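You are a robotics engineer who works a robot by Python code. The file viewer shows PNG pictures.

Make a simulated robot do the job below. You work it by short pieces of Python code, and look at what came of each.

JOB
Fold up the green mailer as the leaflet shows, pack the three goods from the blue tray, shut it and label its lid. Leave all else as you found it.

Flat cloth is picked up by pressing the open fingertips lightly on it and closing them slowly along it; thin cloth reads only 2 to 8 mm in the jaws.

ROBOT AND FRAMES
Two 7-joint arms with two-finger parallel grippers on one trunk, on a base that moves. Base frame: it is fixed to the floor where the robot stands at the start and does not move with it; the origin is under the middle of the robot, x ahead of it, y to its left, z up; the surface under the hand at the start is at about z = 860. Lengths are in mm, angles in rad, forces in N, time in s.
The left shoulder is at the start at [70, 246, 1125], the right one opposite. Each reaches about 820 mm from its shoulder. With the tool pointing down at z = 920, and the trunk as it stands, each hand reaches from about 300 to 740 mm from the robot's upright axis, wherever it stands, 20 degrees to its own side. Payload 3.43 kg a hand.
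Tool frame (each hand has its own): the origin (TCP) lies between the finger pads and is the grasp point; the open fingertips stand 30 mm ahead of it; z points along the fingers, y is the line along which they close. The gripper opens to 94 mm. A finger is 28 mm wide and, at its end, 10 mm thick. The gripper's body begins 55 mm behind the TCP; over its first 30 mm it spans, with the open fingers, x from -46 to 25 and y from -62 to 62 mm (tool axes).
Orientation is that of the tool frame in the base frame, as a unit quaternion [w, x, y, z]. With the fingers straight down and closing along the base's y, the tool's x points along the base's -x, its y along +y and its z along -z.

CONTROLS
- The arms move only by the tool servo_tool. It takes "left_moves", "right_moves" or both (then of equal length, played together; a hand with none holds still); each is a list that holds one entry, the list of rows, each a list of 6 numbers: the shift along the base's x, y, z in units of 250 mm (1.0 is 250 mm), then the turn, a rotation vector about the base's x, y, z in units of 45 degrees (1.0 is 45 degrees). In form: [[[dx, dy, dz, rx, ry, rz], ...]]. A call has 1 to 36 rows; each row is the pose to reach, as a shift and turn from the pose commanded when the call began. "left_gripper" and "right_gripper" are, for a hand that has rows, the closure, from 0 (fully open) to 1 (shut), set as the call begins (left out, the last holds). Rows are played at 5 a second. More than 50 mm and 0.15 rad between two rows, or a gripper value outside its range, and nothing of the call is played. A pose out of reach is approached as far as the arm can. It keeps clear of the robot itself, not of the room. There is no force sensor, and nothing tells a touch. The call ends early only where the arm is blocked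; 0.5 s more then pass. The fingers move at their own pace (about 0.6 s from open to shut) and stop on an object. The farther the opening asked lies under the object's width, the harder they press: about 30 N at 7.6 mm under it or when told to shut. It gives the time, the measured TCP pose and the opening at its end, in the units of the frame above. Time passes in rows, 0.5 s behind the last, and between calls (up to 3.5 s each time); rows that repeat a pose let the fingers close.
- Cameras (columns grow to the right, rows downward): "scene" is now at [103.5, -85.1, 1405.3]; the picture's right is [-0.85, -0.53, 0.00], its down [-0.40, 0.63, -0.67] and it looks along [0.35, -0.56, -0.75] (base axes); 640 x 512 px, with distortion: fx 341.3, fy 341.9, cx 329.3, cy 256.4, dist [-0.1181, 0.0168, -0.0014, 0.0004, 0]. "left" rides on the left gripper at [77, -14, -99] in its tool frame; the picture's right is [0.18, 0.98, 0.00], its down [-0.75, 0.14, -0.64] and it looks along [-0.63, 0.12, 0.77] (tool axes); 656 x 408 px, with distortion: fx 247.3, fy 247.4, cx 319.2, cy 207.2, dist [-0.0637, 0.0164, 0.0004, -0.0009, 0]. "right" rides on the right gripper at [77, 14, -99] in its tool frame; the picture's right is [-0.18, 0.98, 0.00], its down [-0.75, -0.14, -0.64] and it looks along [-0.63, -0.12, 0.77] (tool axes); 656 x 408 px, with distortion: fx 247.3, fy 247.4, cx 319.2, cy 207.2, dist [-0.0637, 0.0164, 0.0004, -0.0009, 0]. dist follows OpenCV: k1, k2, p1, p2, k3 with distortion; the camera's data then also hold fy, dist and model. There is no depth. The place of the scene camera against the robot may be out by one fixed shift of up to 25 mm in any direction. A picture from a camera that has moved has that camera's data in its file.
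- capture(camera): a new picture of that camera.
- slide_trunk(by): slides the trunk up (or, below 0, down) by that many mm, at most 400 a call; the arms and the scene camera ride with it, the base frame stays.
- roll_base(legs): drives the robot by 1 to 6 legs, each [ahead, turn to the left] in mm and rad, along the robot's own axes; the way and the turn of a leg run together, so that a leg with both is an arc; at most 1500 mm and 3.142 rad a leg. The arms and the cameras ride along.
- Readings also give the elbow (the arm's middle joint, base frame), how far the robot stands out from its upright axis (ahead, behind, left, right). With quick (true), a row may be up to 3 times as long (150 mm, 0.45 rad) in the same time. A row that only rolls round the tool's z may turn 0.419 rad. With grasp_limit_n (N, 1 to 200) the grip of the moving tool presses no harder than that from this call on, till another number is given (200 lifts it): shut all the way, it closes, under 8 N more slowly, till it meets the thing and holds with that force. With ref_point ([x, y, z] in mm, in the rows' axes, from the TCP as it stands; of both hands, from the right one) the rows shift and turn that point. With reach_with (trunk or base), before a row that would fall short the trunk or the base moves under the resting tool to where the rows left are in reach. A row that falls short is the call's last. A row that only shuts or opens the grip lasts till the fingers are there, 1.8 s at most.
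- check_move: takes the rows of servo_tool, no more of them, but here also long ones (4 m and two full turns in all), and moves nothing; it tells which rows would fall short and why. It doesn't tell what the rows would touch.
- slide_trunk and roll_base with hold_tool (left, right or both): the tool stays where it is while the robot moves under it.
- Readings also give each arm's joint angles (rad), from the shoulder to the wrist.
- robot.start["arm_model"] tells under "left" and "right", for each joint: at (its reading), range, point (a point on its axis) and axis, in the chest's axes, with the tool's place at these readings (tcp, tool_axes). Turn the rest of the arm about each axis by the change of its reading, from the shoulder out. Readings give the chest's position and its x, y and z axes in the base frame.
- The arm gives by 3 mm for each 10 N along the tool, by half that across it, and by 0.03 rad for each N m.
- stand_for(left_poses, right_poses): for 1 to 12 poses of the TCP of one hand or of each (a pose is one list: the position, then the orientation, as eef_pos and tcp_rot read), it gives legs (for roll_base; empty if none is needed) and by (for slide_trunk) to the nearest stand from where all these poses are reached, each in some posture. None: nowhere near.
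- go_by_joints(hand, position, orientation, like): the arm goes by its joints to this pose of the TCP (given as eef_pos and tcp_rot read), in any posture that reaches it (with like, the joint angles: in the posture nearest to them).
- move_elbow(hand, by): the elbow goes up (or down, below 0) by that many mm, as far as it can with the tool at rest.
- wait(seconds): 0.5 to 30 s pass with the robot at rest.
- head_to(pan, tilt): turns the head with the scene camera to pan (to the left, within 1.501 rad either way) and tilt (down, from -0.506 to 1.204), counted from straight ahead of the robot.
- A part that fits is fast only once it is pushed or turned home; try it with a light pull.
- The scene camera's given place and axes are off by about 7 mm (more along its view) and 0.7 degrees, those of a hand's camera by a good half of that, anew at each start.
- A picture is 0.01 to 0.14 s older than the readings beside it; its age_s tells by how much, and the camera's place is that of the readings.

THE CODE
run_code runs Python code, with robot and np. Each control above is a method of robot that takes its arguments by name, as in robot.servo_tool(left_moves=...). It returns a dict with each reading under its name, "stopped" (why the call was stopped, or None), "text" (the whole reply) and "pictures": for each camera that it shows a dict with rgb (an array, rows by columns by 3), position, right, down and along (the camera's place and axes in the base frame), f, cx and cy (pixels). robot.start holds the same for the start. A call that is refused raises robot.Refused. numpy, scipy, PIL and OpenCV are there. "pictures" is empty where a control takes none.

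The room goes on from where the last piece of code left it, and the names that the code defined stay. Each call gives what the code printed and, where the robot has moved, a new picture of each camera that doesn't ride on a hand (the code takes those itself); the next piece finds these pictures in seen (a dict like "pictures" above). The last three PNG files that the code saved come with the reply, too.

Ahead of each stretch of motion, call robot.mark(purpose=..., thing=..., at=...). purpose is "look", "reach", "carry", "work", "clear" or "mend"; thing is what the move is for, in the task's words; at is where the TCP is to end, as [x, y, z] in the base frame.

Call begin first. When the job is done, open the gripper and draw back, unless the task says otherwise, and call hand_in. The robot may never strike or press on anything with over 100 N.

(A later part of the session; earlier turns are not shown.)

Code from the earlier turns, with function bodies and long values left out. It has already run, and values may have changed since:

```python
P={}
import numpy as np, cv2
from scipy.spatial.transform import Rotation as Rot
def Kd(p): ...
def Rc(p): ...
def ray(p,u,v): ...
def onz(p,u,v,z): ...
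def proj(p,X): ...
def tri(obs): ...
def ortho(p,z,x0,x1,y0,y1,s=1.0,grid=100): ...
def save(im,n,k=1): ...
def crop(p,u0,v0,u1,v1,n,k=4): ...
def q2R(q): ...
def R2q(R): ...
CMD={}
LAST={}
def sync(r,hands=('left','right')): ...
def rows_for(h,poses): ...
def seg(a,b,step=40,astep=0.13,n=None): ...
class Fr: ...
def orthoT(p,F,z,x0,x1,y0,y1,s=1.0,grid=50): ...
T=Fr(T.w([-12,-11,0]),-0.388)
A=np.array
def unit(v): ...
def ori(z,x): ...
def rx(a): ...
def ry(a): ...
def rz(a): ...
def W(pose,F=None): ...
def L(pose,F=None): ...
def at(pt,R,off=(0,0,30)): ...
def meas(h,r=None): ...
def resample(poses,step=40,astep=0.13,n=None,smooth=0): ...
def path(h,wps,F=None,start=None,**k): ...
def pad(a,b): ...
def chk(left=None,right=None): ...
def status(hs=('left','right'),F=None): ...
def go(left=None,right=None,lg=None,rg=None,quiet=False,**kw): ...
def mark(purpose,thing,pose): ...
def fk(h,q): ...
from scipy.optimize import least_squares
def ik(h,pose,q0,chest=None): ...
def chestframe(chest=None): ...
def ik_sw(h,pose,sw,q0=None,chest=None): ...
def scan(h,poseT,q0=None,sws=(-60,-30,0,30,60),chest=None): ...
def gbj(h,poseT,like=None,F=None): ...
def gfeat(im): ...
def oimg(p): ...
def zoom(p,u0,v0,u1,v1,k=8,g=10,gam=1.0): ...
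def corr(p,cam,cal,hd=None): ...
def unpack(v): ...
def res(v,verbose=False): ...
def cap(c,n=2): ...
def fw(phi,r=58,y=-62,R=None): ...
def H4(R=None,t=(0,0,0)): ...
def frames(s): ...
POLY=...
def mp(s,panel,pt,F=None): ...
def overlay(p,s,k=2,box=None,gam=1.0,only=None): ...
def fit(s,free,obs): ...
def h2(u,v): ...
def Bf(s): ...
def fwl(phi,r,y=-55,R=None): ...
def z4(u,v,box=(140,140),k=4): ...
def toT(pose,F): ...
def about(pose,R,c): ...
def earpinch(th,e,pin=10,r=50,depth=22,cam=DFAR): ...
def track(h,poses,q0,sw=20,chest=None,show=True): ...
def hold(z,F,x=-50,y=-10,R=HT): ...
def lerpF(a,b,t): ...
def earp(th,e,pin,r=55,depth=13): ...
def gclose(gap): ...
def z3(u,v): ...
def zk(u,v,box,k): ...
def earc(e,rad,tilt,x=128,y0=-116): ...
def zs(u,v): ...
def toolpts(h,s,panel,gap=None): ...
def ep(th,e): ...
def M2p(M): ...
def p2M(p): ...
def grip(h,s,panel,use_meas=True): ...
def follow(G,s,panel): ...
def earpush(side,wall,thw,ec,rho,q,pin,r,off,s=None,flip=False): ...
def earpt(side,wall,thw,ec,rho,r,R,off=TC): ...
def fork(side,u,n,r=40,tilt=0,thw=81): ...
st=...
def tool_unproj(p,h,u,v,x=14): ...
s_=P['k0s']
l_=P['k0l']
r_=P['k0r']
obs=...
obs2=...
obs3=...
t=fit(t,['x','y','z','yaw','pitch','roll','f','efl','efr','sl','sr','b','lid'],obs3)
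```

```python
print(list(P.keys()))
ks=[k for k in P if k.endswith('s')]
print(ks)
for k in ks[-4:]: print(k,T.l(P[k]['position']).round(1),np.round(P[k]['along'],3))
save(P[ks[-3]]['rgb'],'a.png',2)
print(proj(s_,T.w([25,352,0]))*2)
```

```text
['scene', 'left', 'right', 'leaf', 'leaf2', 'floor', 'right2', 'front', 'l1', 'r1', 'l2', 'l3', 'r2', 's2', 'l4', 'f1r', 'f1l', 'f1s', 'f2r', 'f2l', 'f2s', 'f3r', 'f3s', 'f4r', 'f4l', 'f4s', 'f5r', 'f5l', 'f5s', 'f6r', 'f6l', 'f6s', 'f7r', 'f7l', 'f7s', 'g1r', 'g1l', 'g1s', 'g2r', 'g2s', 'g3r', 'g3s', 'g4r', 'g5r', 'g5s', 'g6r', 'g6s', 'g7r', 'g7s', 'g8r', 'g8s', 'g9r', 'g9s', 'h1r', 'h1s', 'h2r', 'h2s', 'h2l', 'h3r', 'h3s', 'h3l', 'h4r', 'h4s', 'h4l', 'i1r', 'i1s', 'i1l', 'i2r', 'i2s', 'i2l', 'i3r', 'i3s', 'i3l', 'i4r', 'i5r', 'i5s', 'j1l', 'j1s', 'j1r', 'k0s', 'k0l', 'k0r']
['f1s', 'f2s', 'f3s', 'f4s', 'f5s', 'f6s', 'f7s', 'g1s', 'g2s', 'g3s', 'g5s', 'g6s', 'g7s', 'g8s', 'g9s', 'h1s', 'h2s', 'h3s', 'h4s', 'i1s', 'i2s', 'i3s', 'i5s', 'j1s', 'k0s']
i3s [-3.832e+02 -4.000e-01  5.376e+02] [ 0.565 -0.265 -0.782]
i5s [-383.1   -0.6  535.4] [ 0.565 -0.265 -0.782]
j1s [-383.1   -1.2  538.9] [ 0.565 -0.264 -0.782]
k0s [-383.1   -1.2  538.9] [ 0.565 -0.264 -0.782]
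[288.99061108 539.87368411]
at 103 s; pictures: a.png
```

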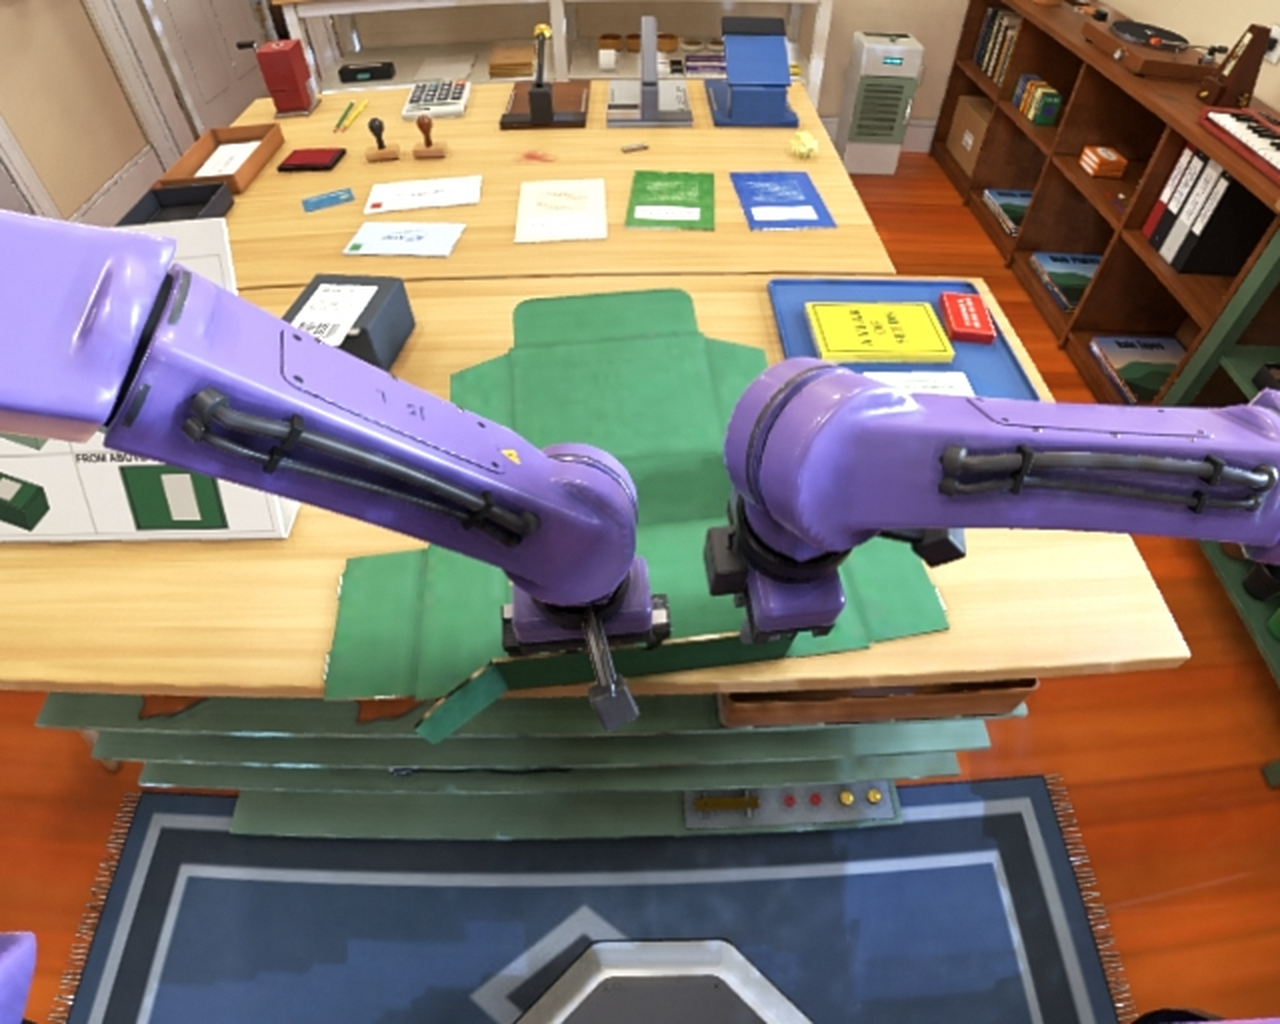

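```python
for k in ['scene','leaf','leaf2','s2','front','floor','f1s']: print(k,T.l(P[k]['position']).round(1),np.round(P[k]['along'],3))
save(P['leaf']['rgb'],'a.png',2);save(P['leaf2']['rgb'],'b.png',2);save(P['s2']['rgb'],'c.png',2)
```

```text
scene [-434.1  379.6  545.3] [ 0.354 -0.564 -0.746]
leaf [-411.3  469.1  558.1] [ 0.748 -0.076 -0.659]
leaf2 [-412.   469.7  557.3] [ 0.748 -0.076 -0.659]
s2 [-381.4  -11.   539.6] [ 0.57  -0.255 -0.781]
front [-380.   -11.2  539.9] [ 0.569 -0.255 -0.782]
floor [-475.4  356.2  534.2] [ 0.043 -0.582 -0.812]
f1s [-382.4   -1.4  536.1] [ 0.564 -0.264 -0.782]
at 103 s; pictures: a.png, b.png, c.png
```

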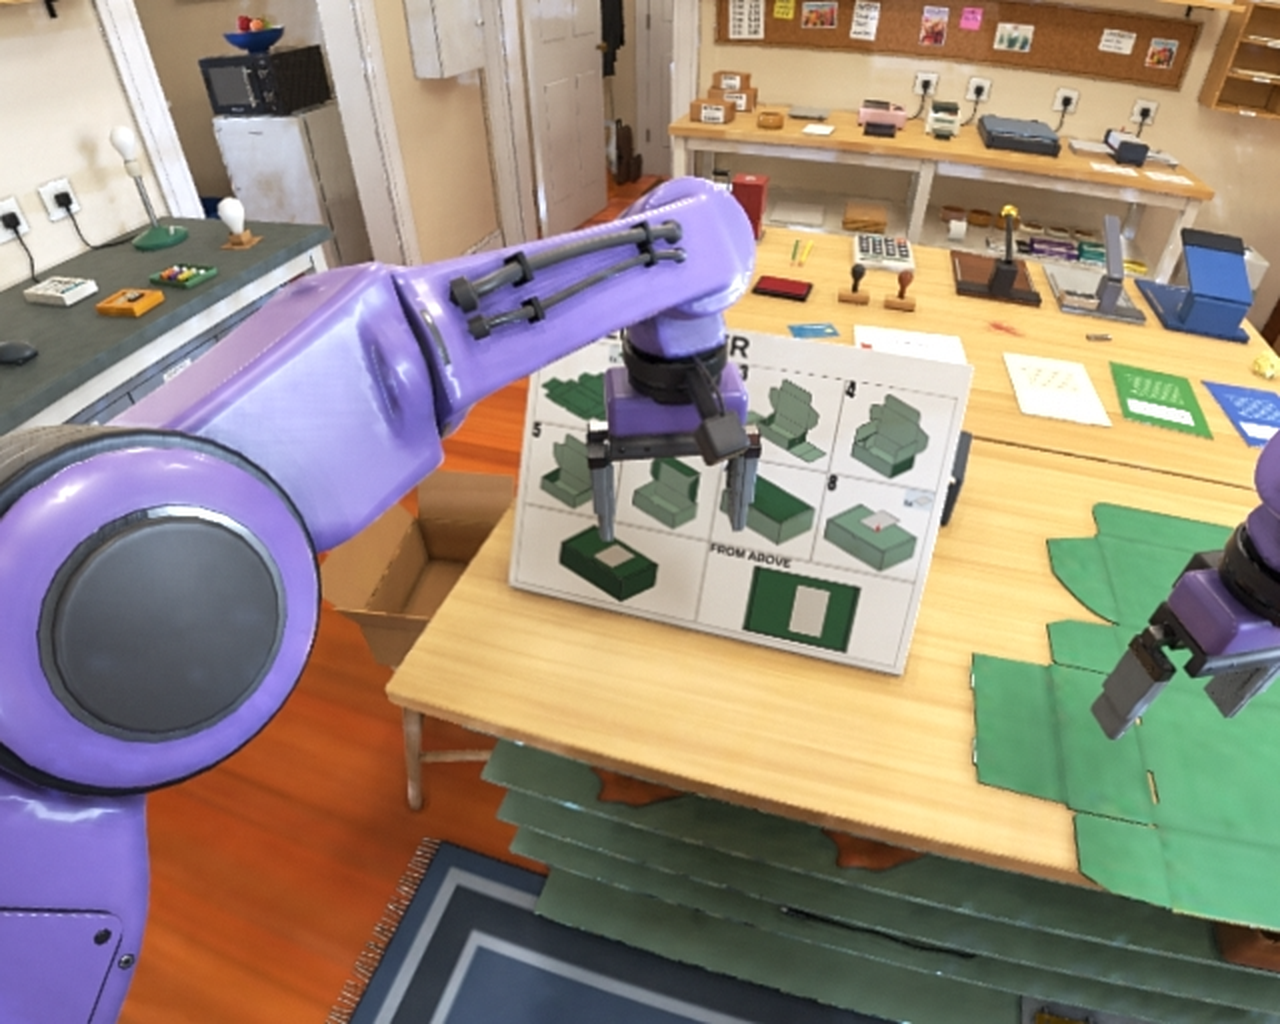

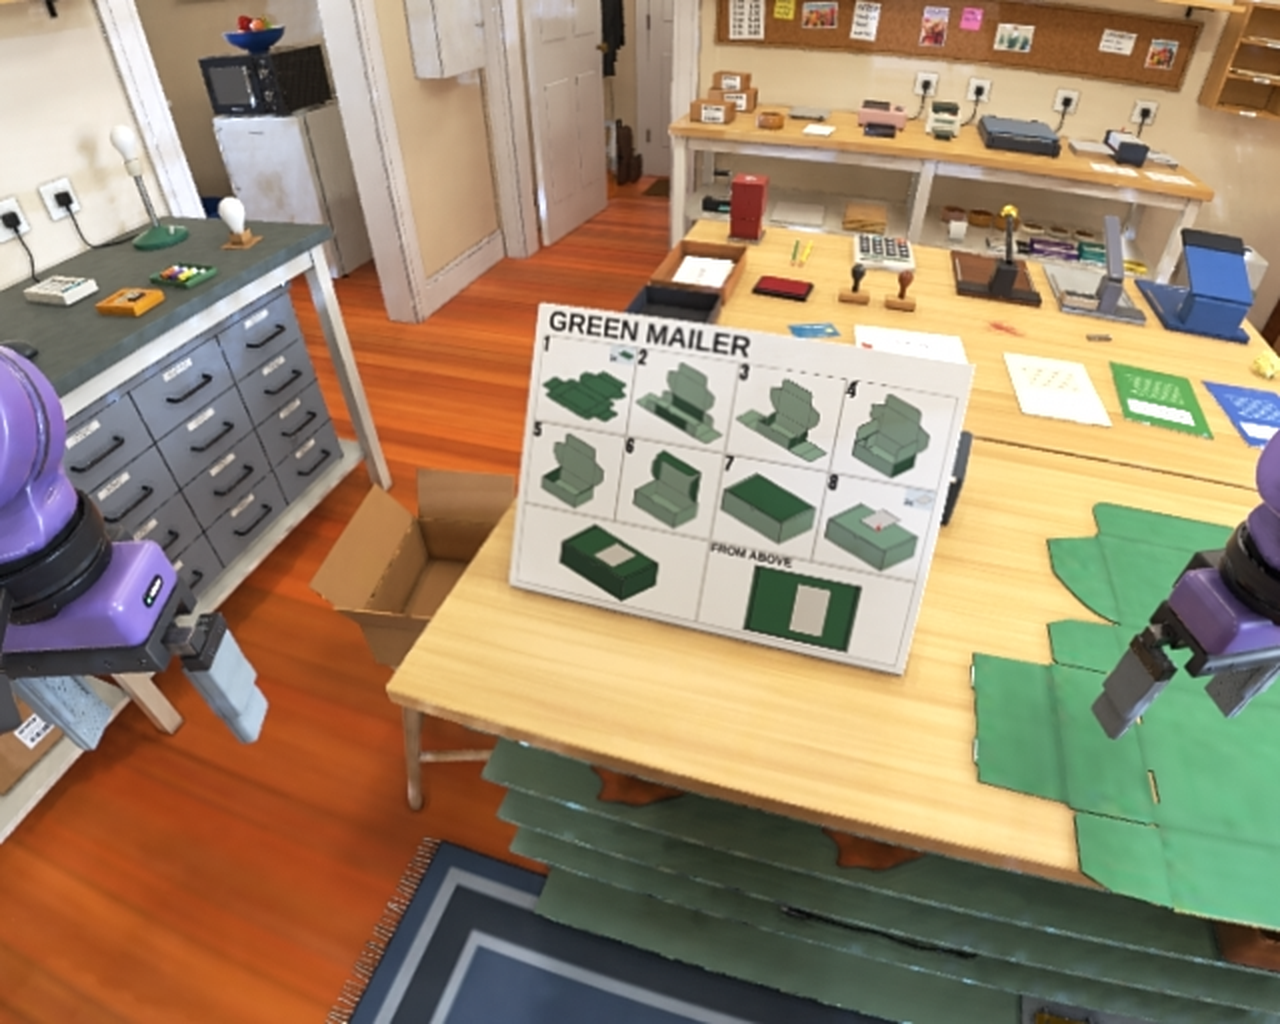

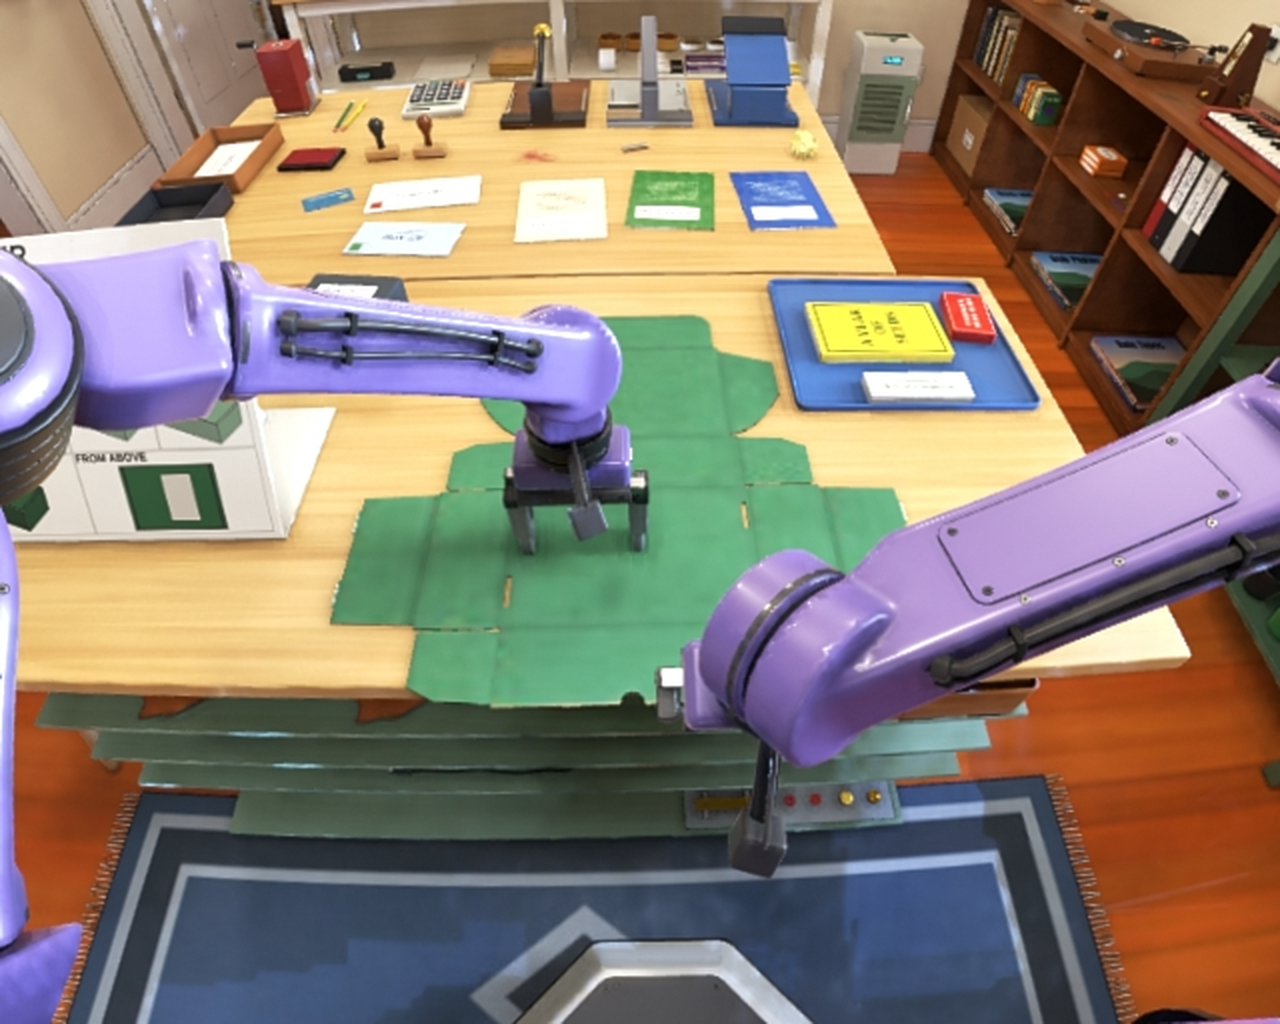

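```python
lf=P['leaf2']; s2=P['s2']
BLc=T.l(onz(lf,*h2(510,584),861)); BRc=T.l(onz(lf,*h2(903,674),861)); print(BLc,BRc,T.l(onz(s2,*h2(288,538),861)),T.l(onz(s2,*h2(336,407),861)))
save(zoom(s_,0,120,130,280,k=7,g=10),'a.png')
```

```text
[ 35.31440201 774.61841504   1.        ] [ 33.6205941  348.67991999   1.        ] [ 28.64421876 353.33771407   1.        ] [223.00233317 354.86147199   1.        ]
at 103 s; pictures: a.png
```

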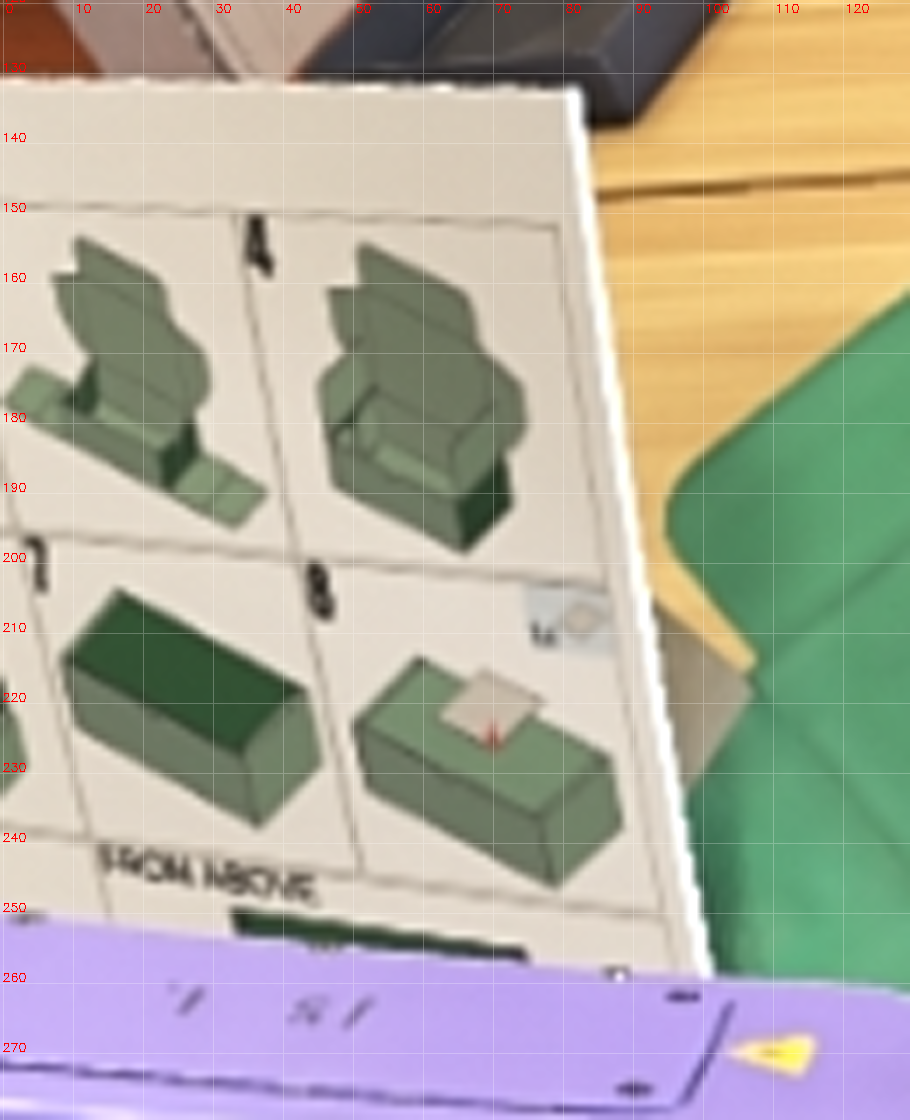

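```python
X,e=tri([(lf,*h2(973,365)),(s2,*h2(226,218))]); TR=T.l(X); print('top right',TR,e)
p0=A([32,351,1.]); p1=A([35,775,1.]); nrm=unit(np.cross(p1-p0,TR-p0)); print(nrm)
def onpl(p,uv):
    o=T.l(p['position']); d=T.l(A(p['position'])+ray(p,*uv))-o; return o+d*((p0-o)@nrm)/(d@nrm)
feat=[((973,365),(81,132.5)),((755,566),(32.5,249)),((860,585),(74,255)),((878,528),(69.5,225)),((884,478),(65.5,198)),((795,545),(36,237.5))]
LF=[onpl(lf,h2(*a)) for a,b in feat]; print(np.round(LF))
cen=A([128,563,0])
def lfit(p,obs,x0=(0,0,0)):
    def f(v): return np.concatenate([proj(p,T.w(cen+A([v[0],v[1],0])+rz(v[2]).apply(X-cen)))-uv for X,uv in obs])
    r=least_squares(f,x0); print(r.x.round(1),r.fun.round(1)); return r.x
v=lfit(s_,[(X,b) for X,(a,b) in zip(LF,feat)])
for X in [p0,p1,TR,A([223,355,1])]: print((cen+A([v[0],v[1],0])+rz(v[2]).apply(X-cen)).round())
# label pictures
for k in ['scene','front','floor','i5s','i3s']: pass
save(zoom(P['i5s'],130,125,220,200,k=10,g=10),'a.png'); save(P['scene']['rgb'],'b.png',2); save(P['front']['rgb'],'c.png',2)
```

```text
top right [179.70266561 350.96080313 266.10766861] [np.float64(0.22479095076029804), np.float64(0.22479095076024128)]
[ 0.87355115 -0.00618079 -0.48669311]
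[[180. 351. 266.]
 [ 72. 513.  70.]
 [ 72. 409.  73.]
 [101. 404. 124.]
 [124. 408. 166.]
 [ 86. 478.  96.]]
[-35.5  37.3 -10.4] [-2.7 -0.4  0.   0.6 -0.2 -0.4  0.1 -0.1 -2.8  0.7  6.5 -0.1]
[-40. 409.   1.]
[ 39. 826.   1.]
[105. 382. 266.]
[148. 379.   1.]
at 103 s; pictures: a.png, b.png, c.png
```

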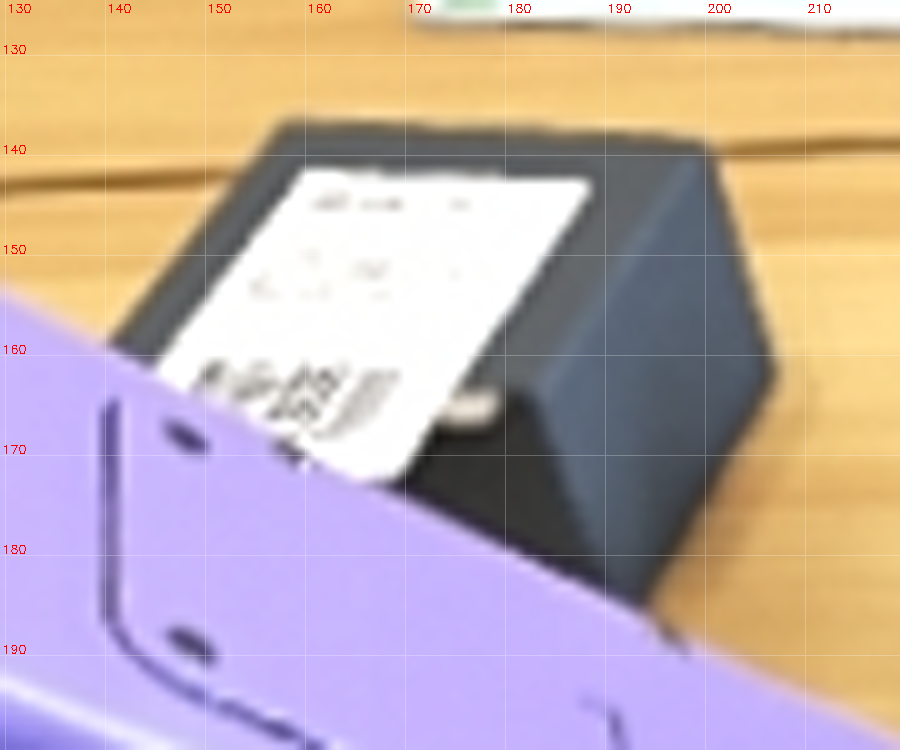

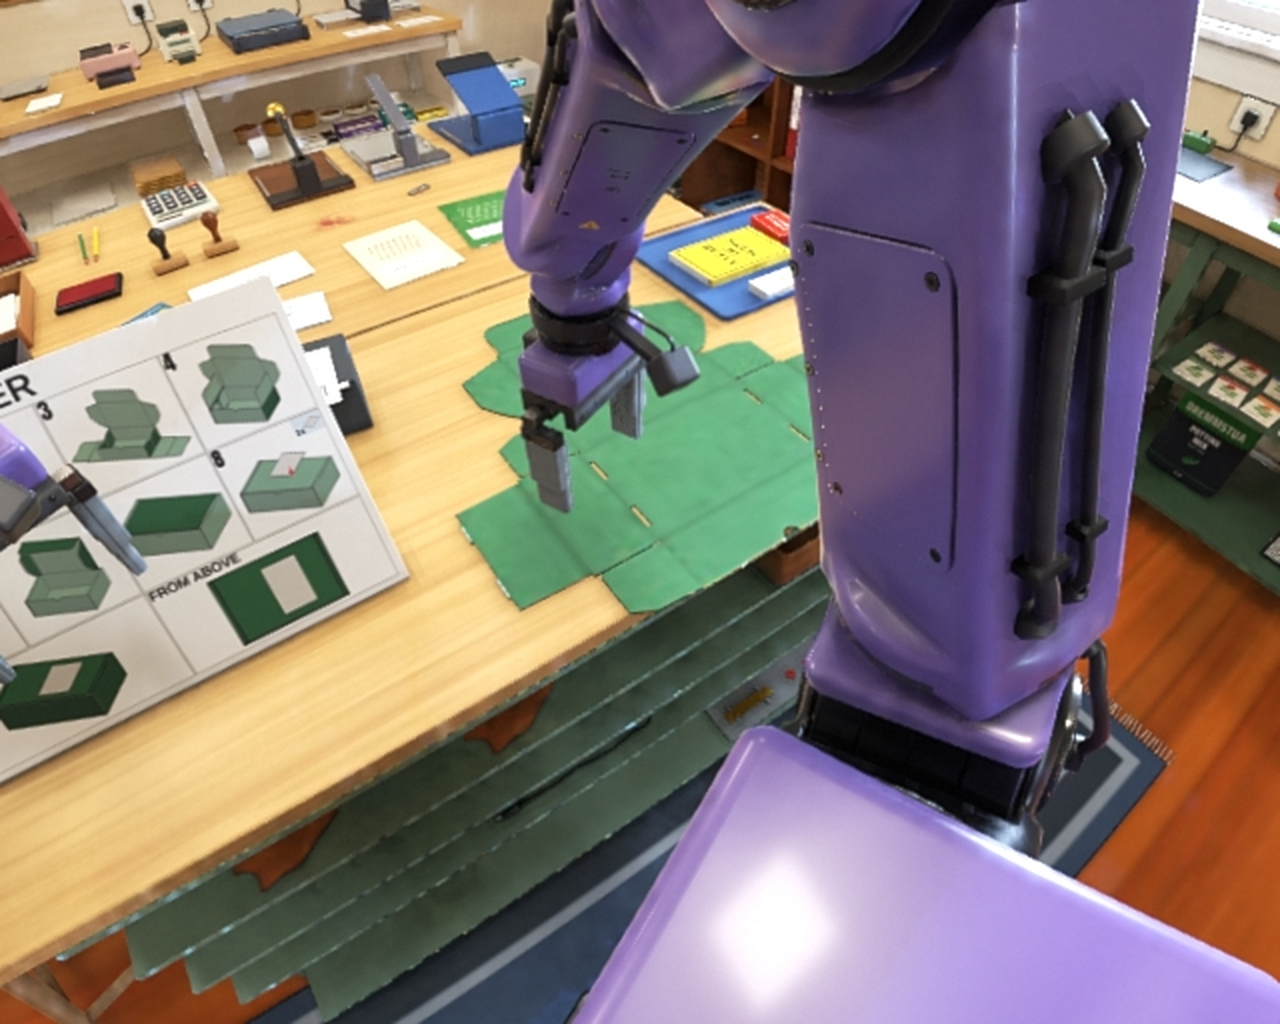

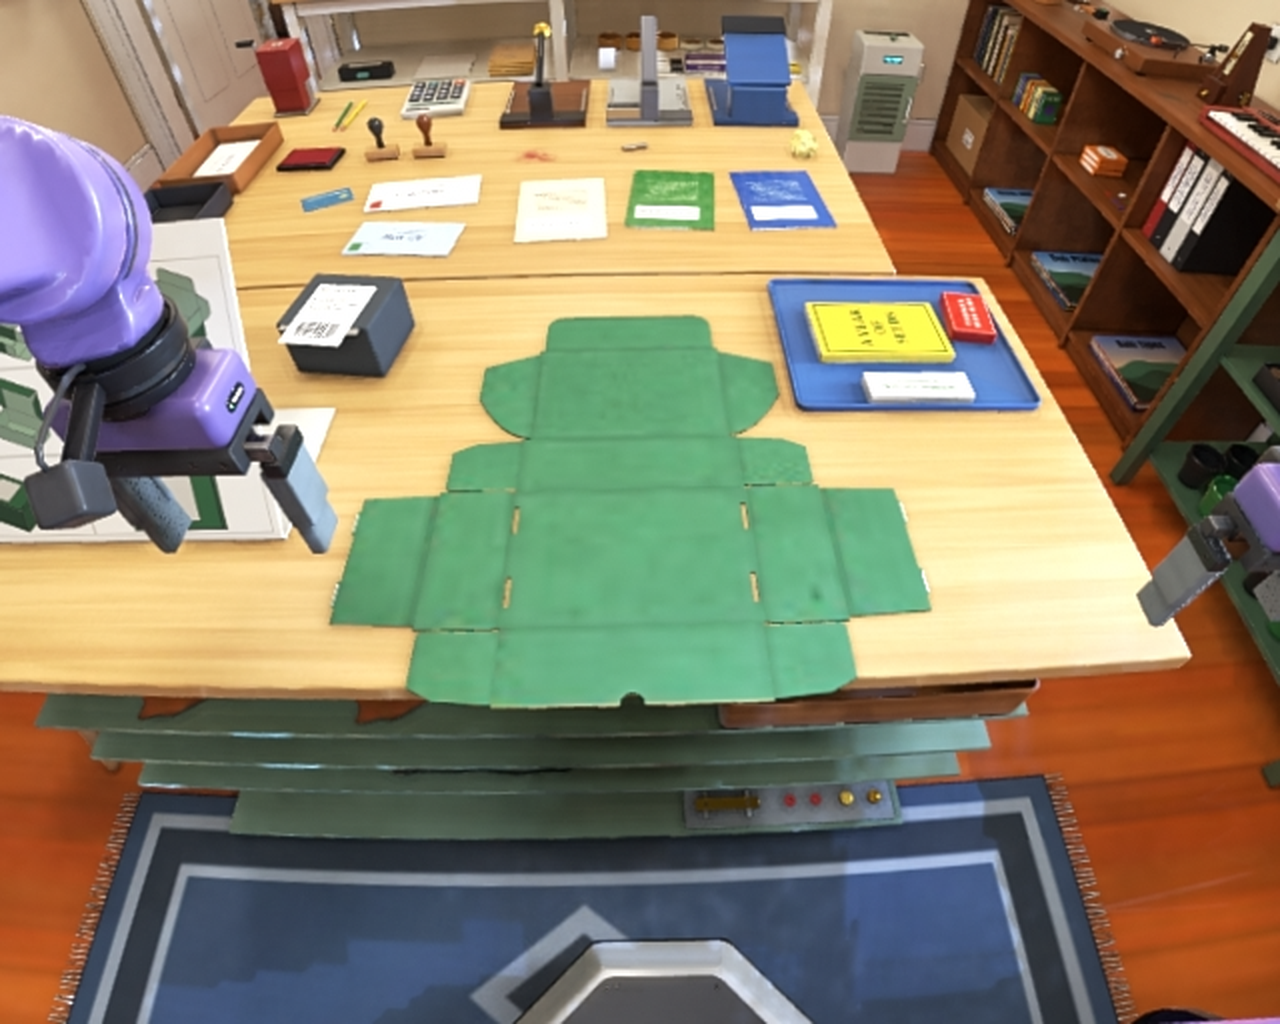

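```python
pi=P['i5s']; pf=P['front']
b1=T.l(onz(pi,193,186,861)); b2=T.l(onz(pi,207,162,861)); print('foot',b1,b2, T.l(onz(pf,*h2(297,372),861)))
for z in (70,80,90):
    print(z,[T.l(onz(pi,u,v,860+z)).round().tolist() for u,v in [(183.5,164),(200,139),(157.5,136.5),(169,172.5),(188,143),(159.5,141.5)]],T.l(onz(pf,*h2(279,342),860+z)).round())
# tip the blank back about the table edge
for a in (0,5,8,10,15,20):
    Rr=ry(a); c=A([-141,0,1.]); print(a,[ (c+Rr.apply(mp(t,'tk',q)-c)).round().tolist() for q in [(68,-86),(68,-40),(68,86)]], (c+Rr.apply(mp(t,'dl',(124,66))-c)).round())
```

```text
foot [275.4359771  303.15764906   1.        ] [372.17129834 286.98921568   1.        ] [292.5074225 425.8804625   1.       ]
70 [[271.0, 305.0, 70.0], [373.0, 287.0, 70.0], [396.0, 405.0, 70.0], [242.0, 331.0, 70.0], [358.0, 315.0, 70.0], [372.0, 392.0, 70.0]] [263. 411.  70.]
80 [[257.0, 298.0, 80.0], [357.0, 281.0, 80.0], [379.0, 396.0, 80.0], [228.0, 324.0, 80.0], [342.0, 308.0, 80.0], [356.0, 384.0, 80.0]] [249. 402.  80.]
90 [[243.0, 291.0, 90.0], [341.0, 275.0, 90.0], [363.0, 387.0, 90.0], [215.0, 317.0, 90.0], [326.0, 301.0, 90.0], [339.0, 375.0, 90.0]] [236. 393.  90.]
0 [[260.0, 314.0, 155.0], [230.0, 348.0, 144.0], [149.0, 439.0, 114.0]] [ 24. 436.  71.]
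5 [[272.0, 314.0, 119.0], [241.0, 348.0, 111.0], [158.0, 439.0, 88.0]] [ 29. 436.  56.]
8 [[277.0, 314.0, 98.0], [246.0, 348.0, 91.0], [162.0, 439.0, 72.0]] [ 32. 436.  47.]
10 [[280.0, 314.0, 83.0], [249.0, 348.0, 77.0], [164.0, 439.0, 62.0]] [ 33. 436.  41.]
15 [[286.0, 314.0, 46.0], [254.0, 348.0, 43.0], [168.0, 439.0, 35.0]] [ 36. 436.  26.]
20 [[288.0, 314.0, 8.0], [257.0, 348.0, 8.0], [170.0, 439.0, 8.0]] [ 38. 436.  10.]
at 103 s; pictures: none, as the robot has not moved
```

```python
from matplotlib.path import Path as MPath
```

```text
Traceback (most recent call last):
  File "code76", line 2, in <module>
    from matplotlib.path import Path as MPath
ModuleNotFoundError: No module named 'matplotlib'
at 103 s; pictures: none, as the robot has not moved
```

```python
def samp(pl,d=3.0):
    pl=A(pl,np.float32); x0,y0=pl.min(0); x1,y1=pl.max(0)
    pts=[(x,y) for x in np.arange(x0,x1+1e-3,d) for y in np.arange(y0,y1+1e-3,d) if cv2.pointPolygonTest(pl,(float(x),float(y)),False)>=0]
    for a,b in zip(pl,np.roll(pl,-1,0)): pts+= [tuple(q) for q in np.linspace(a,b,int(np.linalg.norm(b-a)/1.5)+2)]
    pts=A(pts,float); return np.c_[pts,np.zeros(len(pts)),np.ones(len(pts))]
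SAMP={k:samp(v,4.0) for k,v in POLY.items()}
LEAF=dict(v=A([-35.5,37.3,-10.4]))
def leafpt(X,v=None):
    v=LEAF['v'] if v is None else v; return cen+A([v[0],v[1],0])+rz(v[2]).apply(A(X,float)-cen)
_lb=A([p0+(p1-p0)*a+(TR-p0)*b for a in np.linspace(0,1,54) for b in np.linspace(0,1,40)])
_blk=A([A([275,303,0])+a*A([97,-16,0])+b*A([18,122,0])+A([0,0,z]) for a in np.linspace(0,1,14) for b in np.linspace(0,1,16) for z in (10,30,50,68)])
EXTRA={}
def cloud(s):
    F=frames(s); C={k:(SAMP[k]@F[k].T)[:,:3] for k in SAMP}; C['leaf']=leafpt(_lb); C['block']=_blk; C.update(EXTRA); return C
def hboxes(h,g):
    cy=-14 if h=='left' else 14; q=g/2
    return {'f+':[((-14,q,1),(14,q+10,29)),((-14,q,-55),(14,q+14,1))],'f-':[((-14,-q-10,1),(14,-q,29)),((-14,-q-14,-55),(14,-q,1))],
      'body':[((-46,-62,-85),(25,62,-55)),((-46,-48,-150),(40,48,-85))],'cam':[((58,cy-22,-125),(103,cy+22,-80)),((30,cy-8,-150),(75,cy+8,-110))],'wrist':[((-50,-50,-245),(50,50,-150))]}
def sdb(Q,lo,hi):
    lo=A(lo,float);hi=A(hi,float); d=np.abs(Q-(lo+hi)/2)-(hi-lo)/2
    return np.linalg.norm(np.maximum(d,0),axis=1)+np.minimum(d.max(1),0)
def clear1(h,poseT,g,C,lim=25):
    out={}; Rm=poseT[1].as_matrix(); HBx=hboxes(h,g)
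    for k,X in C.items():
        Q=(X-poseT[0])@Rm; m=(np.abs(Q[:,0]-25)<110)&(np.abs(Q[:,1])<90)&(Q[:,2]<60)&(Q[:,2]>-275)
        if not m.any(): continue
        Q=Q[m]
        for part,bs in HBx.items():
            d=min(sdb(Q,*b).min() for b in bs)
            if d<lim: out[(part,k)]=d
    for part,bs in HBx.items():
        Z=A([[x,y,z] for b in bs for x in(b[0][0],b[1][0]) for y in(b[0][1],b[1][1]) for z in(b[0][2],b[1][2])],float)@Rm.T+poseT[0]
        d=np.where(Z[:,0]>-141,Z[:,2]-1,np.hypot(-141-Z[:,0],np.maximum(Z[:,2]-1,0))).min()
        if d<lim: out[(part,'table')]=d
    return out
def lagsim(start,rows,tau=0.12,dt=0.05):
    ps=[start]+list(rows)+[rows[-1]]*3; a=b=start; out=[]
    def mix(p,q,t): return (p[0]+(q[0]-p[0])*t,Rot.from_rotvec((q[1]*p[1].inv()).as_rotvec()*t)*p[1])
    al=1-np.exp(-dt/tau)
    for i in range(len(ps)-1):
        for j in range(1,5):
            c=mix(ps[i],ps[i+1],j/4); a=mix(a,c,al); b=mix(b,a,al); out.append(((i+j/4)*0.2,b))
    return out
def sweep(h,rows,g1=None,s=None,lim=12,g0=None,start=None,skip=(),every=1):
    "least clearance of each hand part to each panel along the lagged path (row of the least in brackets)"
    s=s or st; C={k:v for k,v in cloud(s).items() if k not in skip}; g0=LAST[h+'_finger_gap'] if g0 is None else g0; g1=g0 if g1 is None else g1; best={}
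    for tt,p in lagsim(start or CMD[h],rows)[::every]:
        g=g0+np.clip(g1-g0,-156*max(tt-0.05,0),156*max(tt-0.05,0))
        for k,d in clear1(h,L(p),g,C,lim).items():
            if k not in best or d<best[k][0]: best[k]=(d,tt/0.2)
    print(h,len(rows),'rows:',', '.join(f'{a}/{b} {d:.1f}[{r:.1f}]' for (a,b),(d,r) in sorted(best.items(),key=lambda kv:kv[1][0])) or 'clear')
def show(h,pose,g,s=None,lim=12,skip=()):
    C={k:v for k,v in cloud(s or st).items() if k not in skip}
    print(', '.join(f'{a}/{b} {d:.1f}' for (a,b),d in sorted(clear1(h,L(pose),g,C,lim).items(),key=lambda kv:kv[1])) or 'clear')
st=dict(t)
show('left',meas('left'),36.8,lim=20); show('right',meas('right'),60.3,lim=20)
for h in ('left','right'):
    M=np.linalg.inv(frames(st)['f'])@p2M(L(meas(h))); print(h); print(M.round(2))
```

```text
f-/efl 3.8, f+/f 6.0, f+/efl 8.6, f-/f 9.4
body/f -6.0, body/efr -2.8, f-/table 0.4, f+/table 0.8, f+/f 1.3, f-/efr 2.6
left
[[  0.24   0.68   0.69 -69.2 ]
 [  0.77  -0.56   0.29 123.08]
 [  0.59   0.47  -0.66  24.36]
 [  0.     0.     0.     1.  ]]
right
[[ -0.53   0.23   0.82 -48.37]
 [  0.61   0.77   0.17 -84.18]
 [ -0.59   0.59  -0.55 -65.09]
 [  0.     0.     0.     1.  ]]
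at 103 s; pictures: none, as the robot has not moved
```

```python
def onwall(s,r,y,n=0,side=1,lean=0,tilt=0,wall='f'):
    "TCP pose astride a wall: TCP r above the crease, at y; camera toward side*y; lean turns the tool in the wall's plane"
    d=1 if wall=='f' else -1
    a=np.radians(lean); b=np.radians(tilt)
    z=A([d*np.cos(a)*np.cos(b),np.sin(a)*np.cos(b),-np.sin(b)])
    return W(M2p(frames(s)[wall]@p2M((A([-d*r,y,n],float),ori(z,[0,side,0])))))
c=CMD['left']
w1=(c[0]+A([0,0,38]),c[1])
for lean in (0,15):
    w2=onwall(st,122,85,3,lean=lean); w3=onwall(st,108,76,0,lean=lean); w4=onwall(st,58,72,0,lean=lean)
    rows=resample([c,w1,w2,w3,w4],step=22,astep=0.14)
    sweep('left',rows,40); chk(left=rows)
    print(L(w3)[0].round(),(L(w3)[0]+L(w3)[1].apply([0,0,-190])).round(),L(w4)[0].round())
```

```text
left 13 rows: f-/efl 4.8[0.2], f+/f 6.6[0.2], f+/efl 8.7[0.2], f-/f 10.1[0.2]
left hand would fall short: row 4, 5, 6, 7, 8, 9, 10, 11, 12, 13 (row 4: joint 4 at its end (1 is at the shoulder); short by 9.0 mm and 0.157 rad; another posture of the arm reaches the last pose; with reach_with the robot looks for a place from which the rows are in reach)
[-216.   90.   79.] [-329.   36.  221.] [-184.  101.   42.]
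left 13 rows: f-/efl 4.8[0.2], f+/f 6.6[0.2], f+/efl 8.7[0.2], f-/f 10.1[0.2]
left hand would fall short: row 4, 5, 6, 7, 8, 9, 10 (row 4: joint 4 at its end (1 is at the shoulder); short by 7.0 mm and 0.122 rad; another posture of the arm reaches the last pose; with reach_with the robot looks for a place from which the rows are in reach)
[-216.   90.   79.] [-294.    2.  228.] [-184.  101.   42.]
at 103 s; pictures: scene
```

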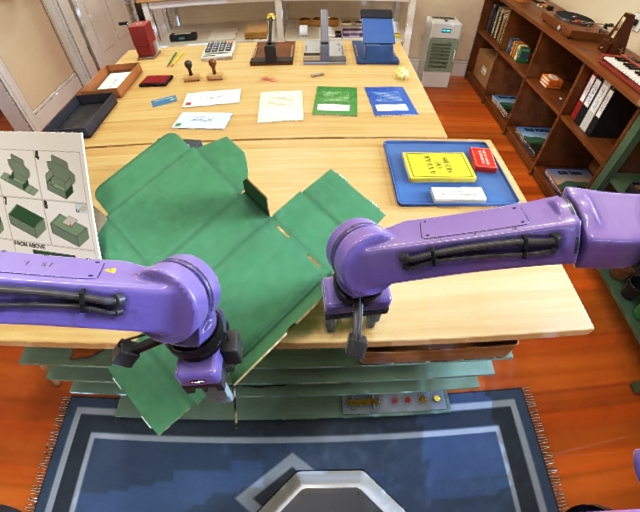

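```python
SH={'left':A([-455,238,270.]),'right':A([-455,-256,270.])}
def swd(h,rows): return [int(np.linalg.norm(L(p)[0]+L(p)[1].apply([0,0,-190])-SH[h])) for p in rows]
c=CMD['left']
w1=(c[0]+T.R.apply([4,-6,36]),T.R*rx(-6)*T.R.inv()*c[1])
print(swd('left',[c,w1]))
for sg in (6,):
  w1=(c[0]+T.R.apply([4,-6,36]),T.R*rx(sg)*T.R.inv()*c[1])
  for lean,tl in ((22,12),(28,8)):
    w2=onwall(st,120,82,8,lean=lean,tilt=tl+10); w3=onwall(st,106,66,3,lean=lean,tilt=tl); w4=onwall(st,56,76,0,lean=lean,tilt=0)
    rows=resample([c,w1,w2,w3,w4],step=22,astep=0.14)
    print(swd('left',rows))
    sweep('left',rows,40); chk(left=rows)
    print(L(w3)[0].round(),(L(w3)[0]+L(w3)[1].apply([0,0,-190])).round(),L(w4)[0].round(),(L(w4)[0]+L(w4)[1].apply([0,0,-190])).round())
```

```text
[275, 273]
[281, 284, 280, 278, 277, 279, 283, 297, 311, 317, 326]
left 11 rows: f-/efl 4.7[0.2], f+/f 6.5[0.2], f+/efl 8.7[0.2], f-/f 9.3[2.0]
every row is in reach
[-207.   85.   82.] [-246.   10.  252.] [-185.  104.   40.] [-244.    3.  189.]
[280, 285, 283, 283, 285, 290, 296, 304, 321, 333, 338, 345]
left 12 rows: f-/efl 4.7[0.2], f+/f 6.5[0.2], f+/efl 8.7[0.2], body/f 9.4[15.0], f-/f 9.4[2.0]
every row is in reach
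[-207.   85.   82.] [-236.  -10.  243.] [-185.  104.   40.] [-227.   -8.  187.]
at 103 s; pictures: scene
```

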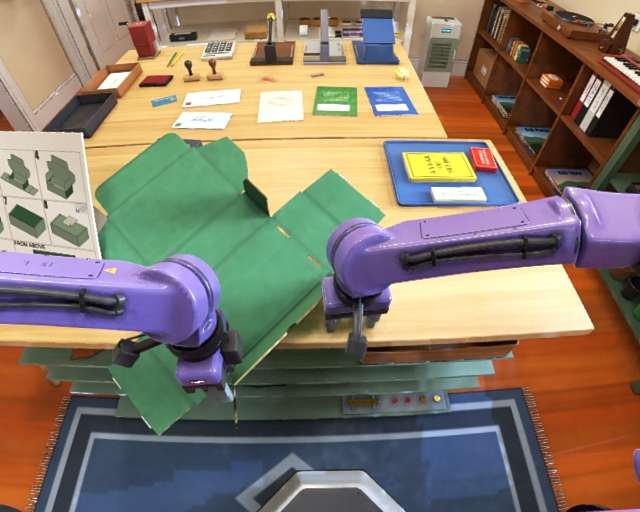

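```python
c=CMD['left']
w1=(c[0]+T.R.apply([4,-6,36]),T.R*rx(6)*T.R.inv()*c[1])
for lean,y in ((13,88),(15,88)):
    w2=onwall(st,118,84,8,lean=lean+8,tilt=20); w3=onwall(st,106,76,3,lean=lean+6,tilt=8); w4=onwall(st,56,y,0,lean=lean,tilt=0)
    rows=resample([c,w1,w2,w3,w4],step=22,astep=0.14)
    print(swd('left',rows))
    sweep('left',rows,40); chk(left=rows)
    print(L(w3)[0].round(),(L(w3)[0]+L(w3)[1].apply([0,0,-190])).round(),L(w4)[0].round(),(L(w4)[0]+L(w4)[1].apply([0,0,-190])).round())
```

```text
[280, 285, 279, 276, 274, 274, 277, 282, 289, 291, 288, 287]
left 12 rows: f-/efl 4.7[0.2], f+/f 6.5[0.2], f+/efl 8.7[0.2], f-/f 9.4[2.0]
every row is in reach
[-213.   92.   79.] [-267.   14.  244.] [-193.  113.   37.] [-276.   29.  186.]
[280, 285, 280, 278, 277, 279, 283, 288, 295, 297, 294, 293]
left 12 rows: f-/efl 4.7[0.2], f+/f 6.5[0.2], f+/efl 8.7[0.2], f-/f 9.4[2.0]
every row is in reach
[-213.   92.   79.] [-262.   10.  243.] [-193.  113.   37.] [-270.   25.  186.]
at 103 s; pictures: scene
```

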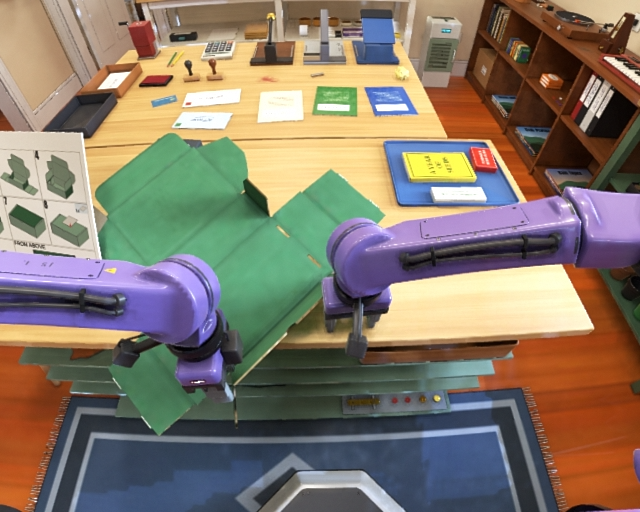

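```python
lean,y=13,88
w2=onwall(st,118,84,8,lean=lean+8,tilt=20); w3=onwall(st,106,76,3,lean=lean+6,tilt=8); w4=onwall(st,56,y,0,lean=lean,tilt=0)
mark('mend','green mailer',w4)
rows=resample([CMD['left'],w1,w2,w3],step=22,astep=0.14)
go(left=rows,lg=gclose(40))
P['k1l']=cap('left');P['k1s']=cap('scene')
save(overlay(P['k1l'],st,2),'a.png');save(overlay(P['k1s'],st,2),'b.png')
```

```text
t 105.4 chest [-528.7   -5.7  271.7]
left tcp [-214.1   92.4   79.5] err [-0.8  0.4  0.4] aerr [-0.1 -0.5 -0.1] z [ 0.29  0.41 -0.86] gap 39.5 q [ 2.55  0.06  0.91  2.38 -0.85 -1.3   1.52] elb [-270.  225.  496.]
right tcp [-108.2  -50.3   32. ] err [4.7 2.1 6.9] aerr [ 0.3 -1.4  0.1] z [ 0.11  0.01 -0.99] gap 60.8 q [ 1.79  0.45  1.21  1.98 -1.18 -1.46  1.82] elb [-195. -363.  315.]
at 105 s; pictures: scene, a.png, b.png
```

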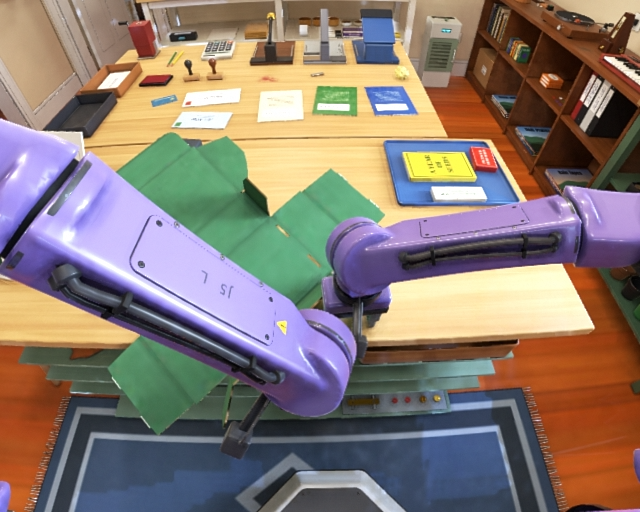

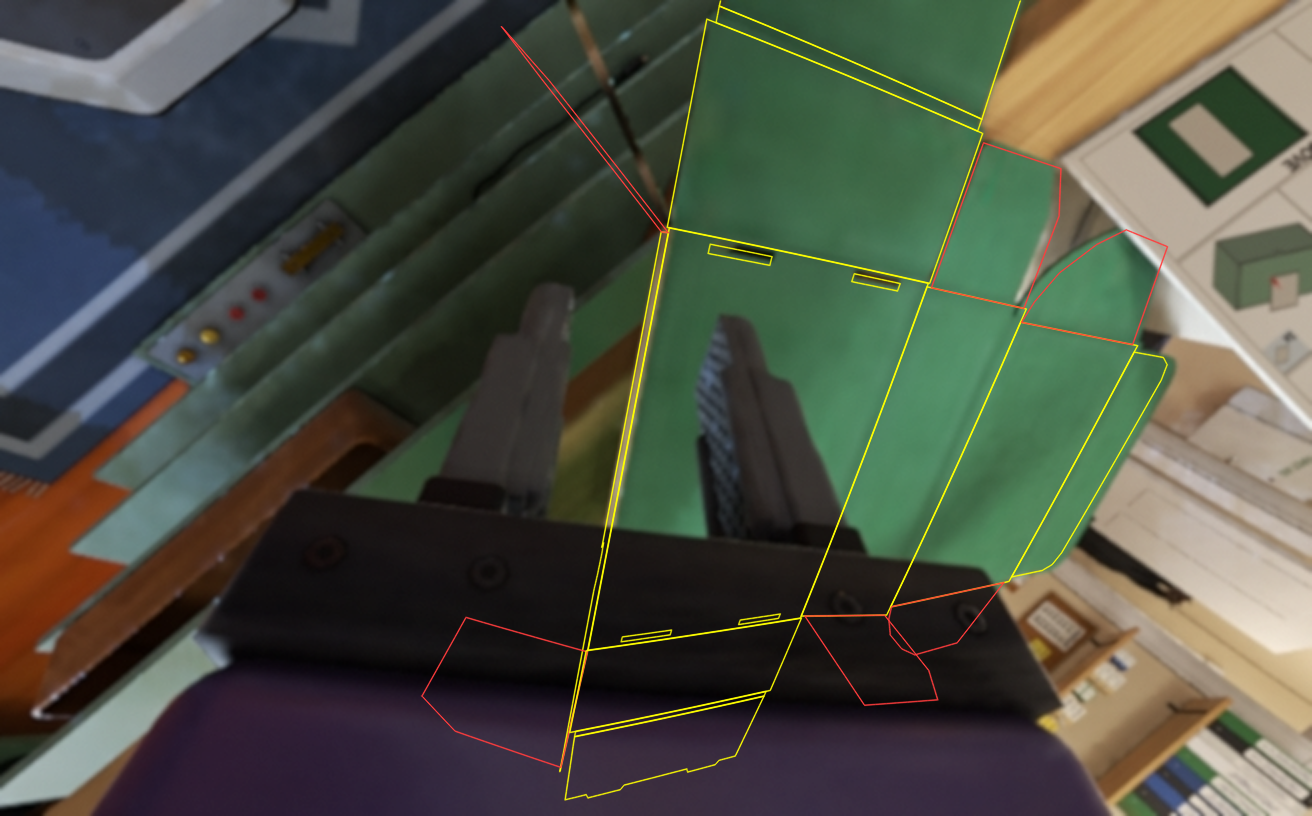

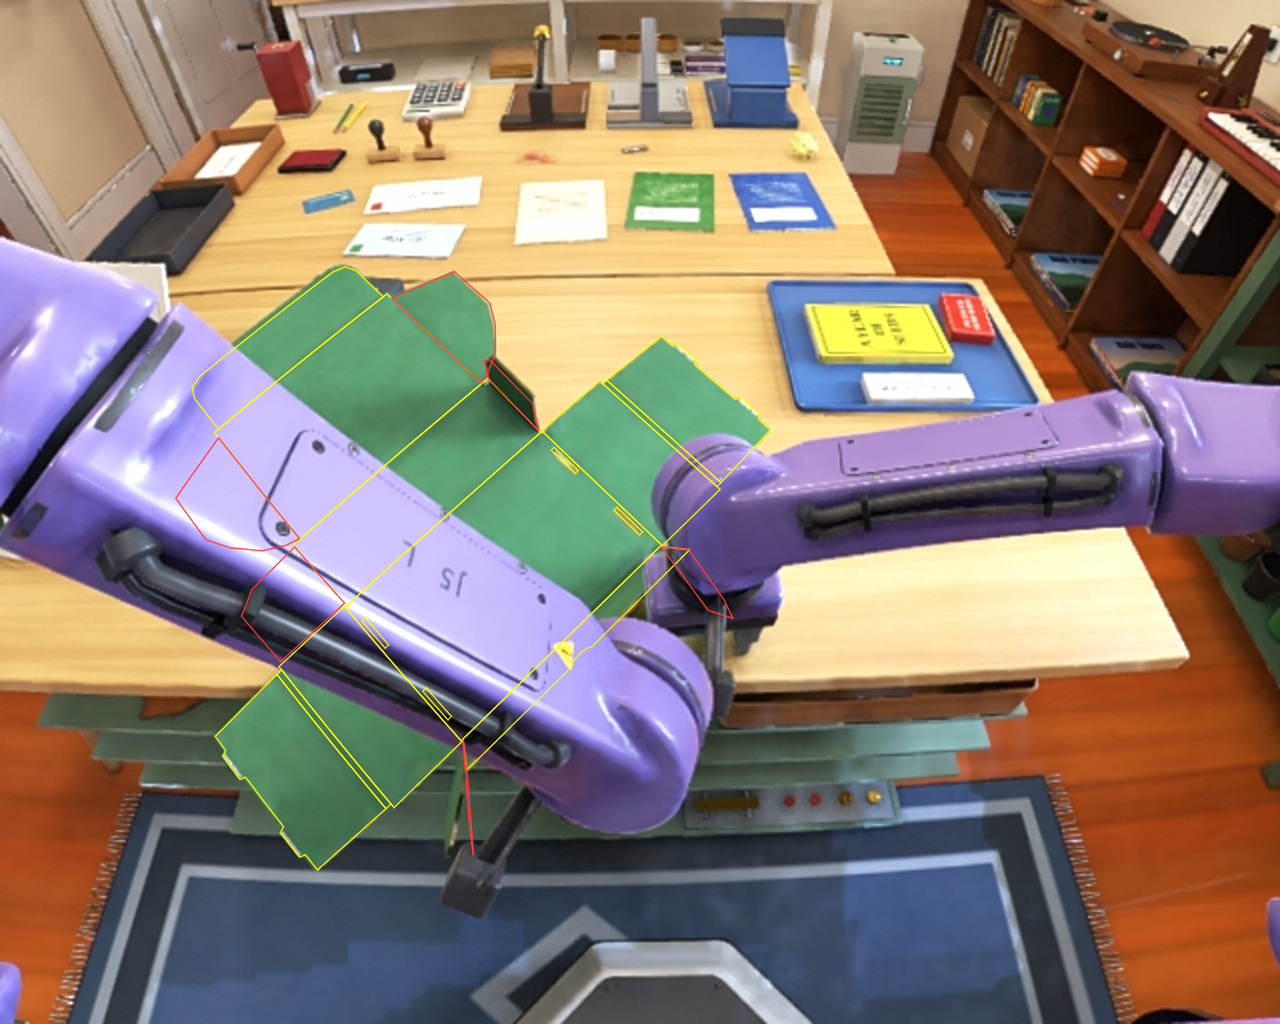

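```python
st['efl']=-34
w4=onwall(st,56,88,1,lean=13)
rows=resample([CMD['left'],w4],step=18)
go(left=rows,quiet=True)
go(left=[w4],lg=1.0)
P['k2l']=cap('left');P['k2s']=cap('scene');P['k2r']=cap('right')
save(overlay(P['k2l'],st,2),'a.png');save(overlay(P['k2r'],st,2),'b.png')
```

```text
t 107.3 chest [-527.8   -6.3  272.8]
left tcp [-191.6  113.3   37.3] err [ 0.6 -0.4 -0.2] aerr [-0.2  0.2 -0.2] z [ 0.44  0.44 -0.79] gap 7.4 q [ 2.51 -0.13  0.78  2.4  -1.15 -1.2   1.76] elb [-263.  174.  482.]
right tcp [-108.2  -50.2   32. ] err [4.7 2.2 6.9] aerr [ 0.3 -1.4  0.1] z [ 0.11  0.01 -0.99] gap 60.8 q [ 1.78  0.45  1.21  1.98 -1.18 -1.46  1.82] elb [-195. -363.  315.]
at 107 s; pictures: scene, a.png, b.png
```

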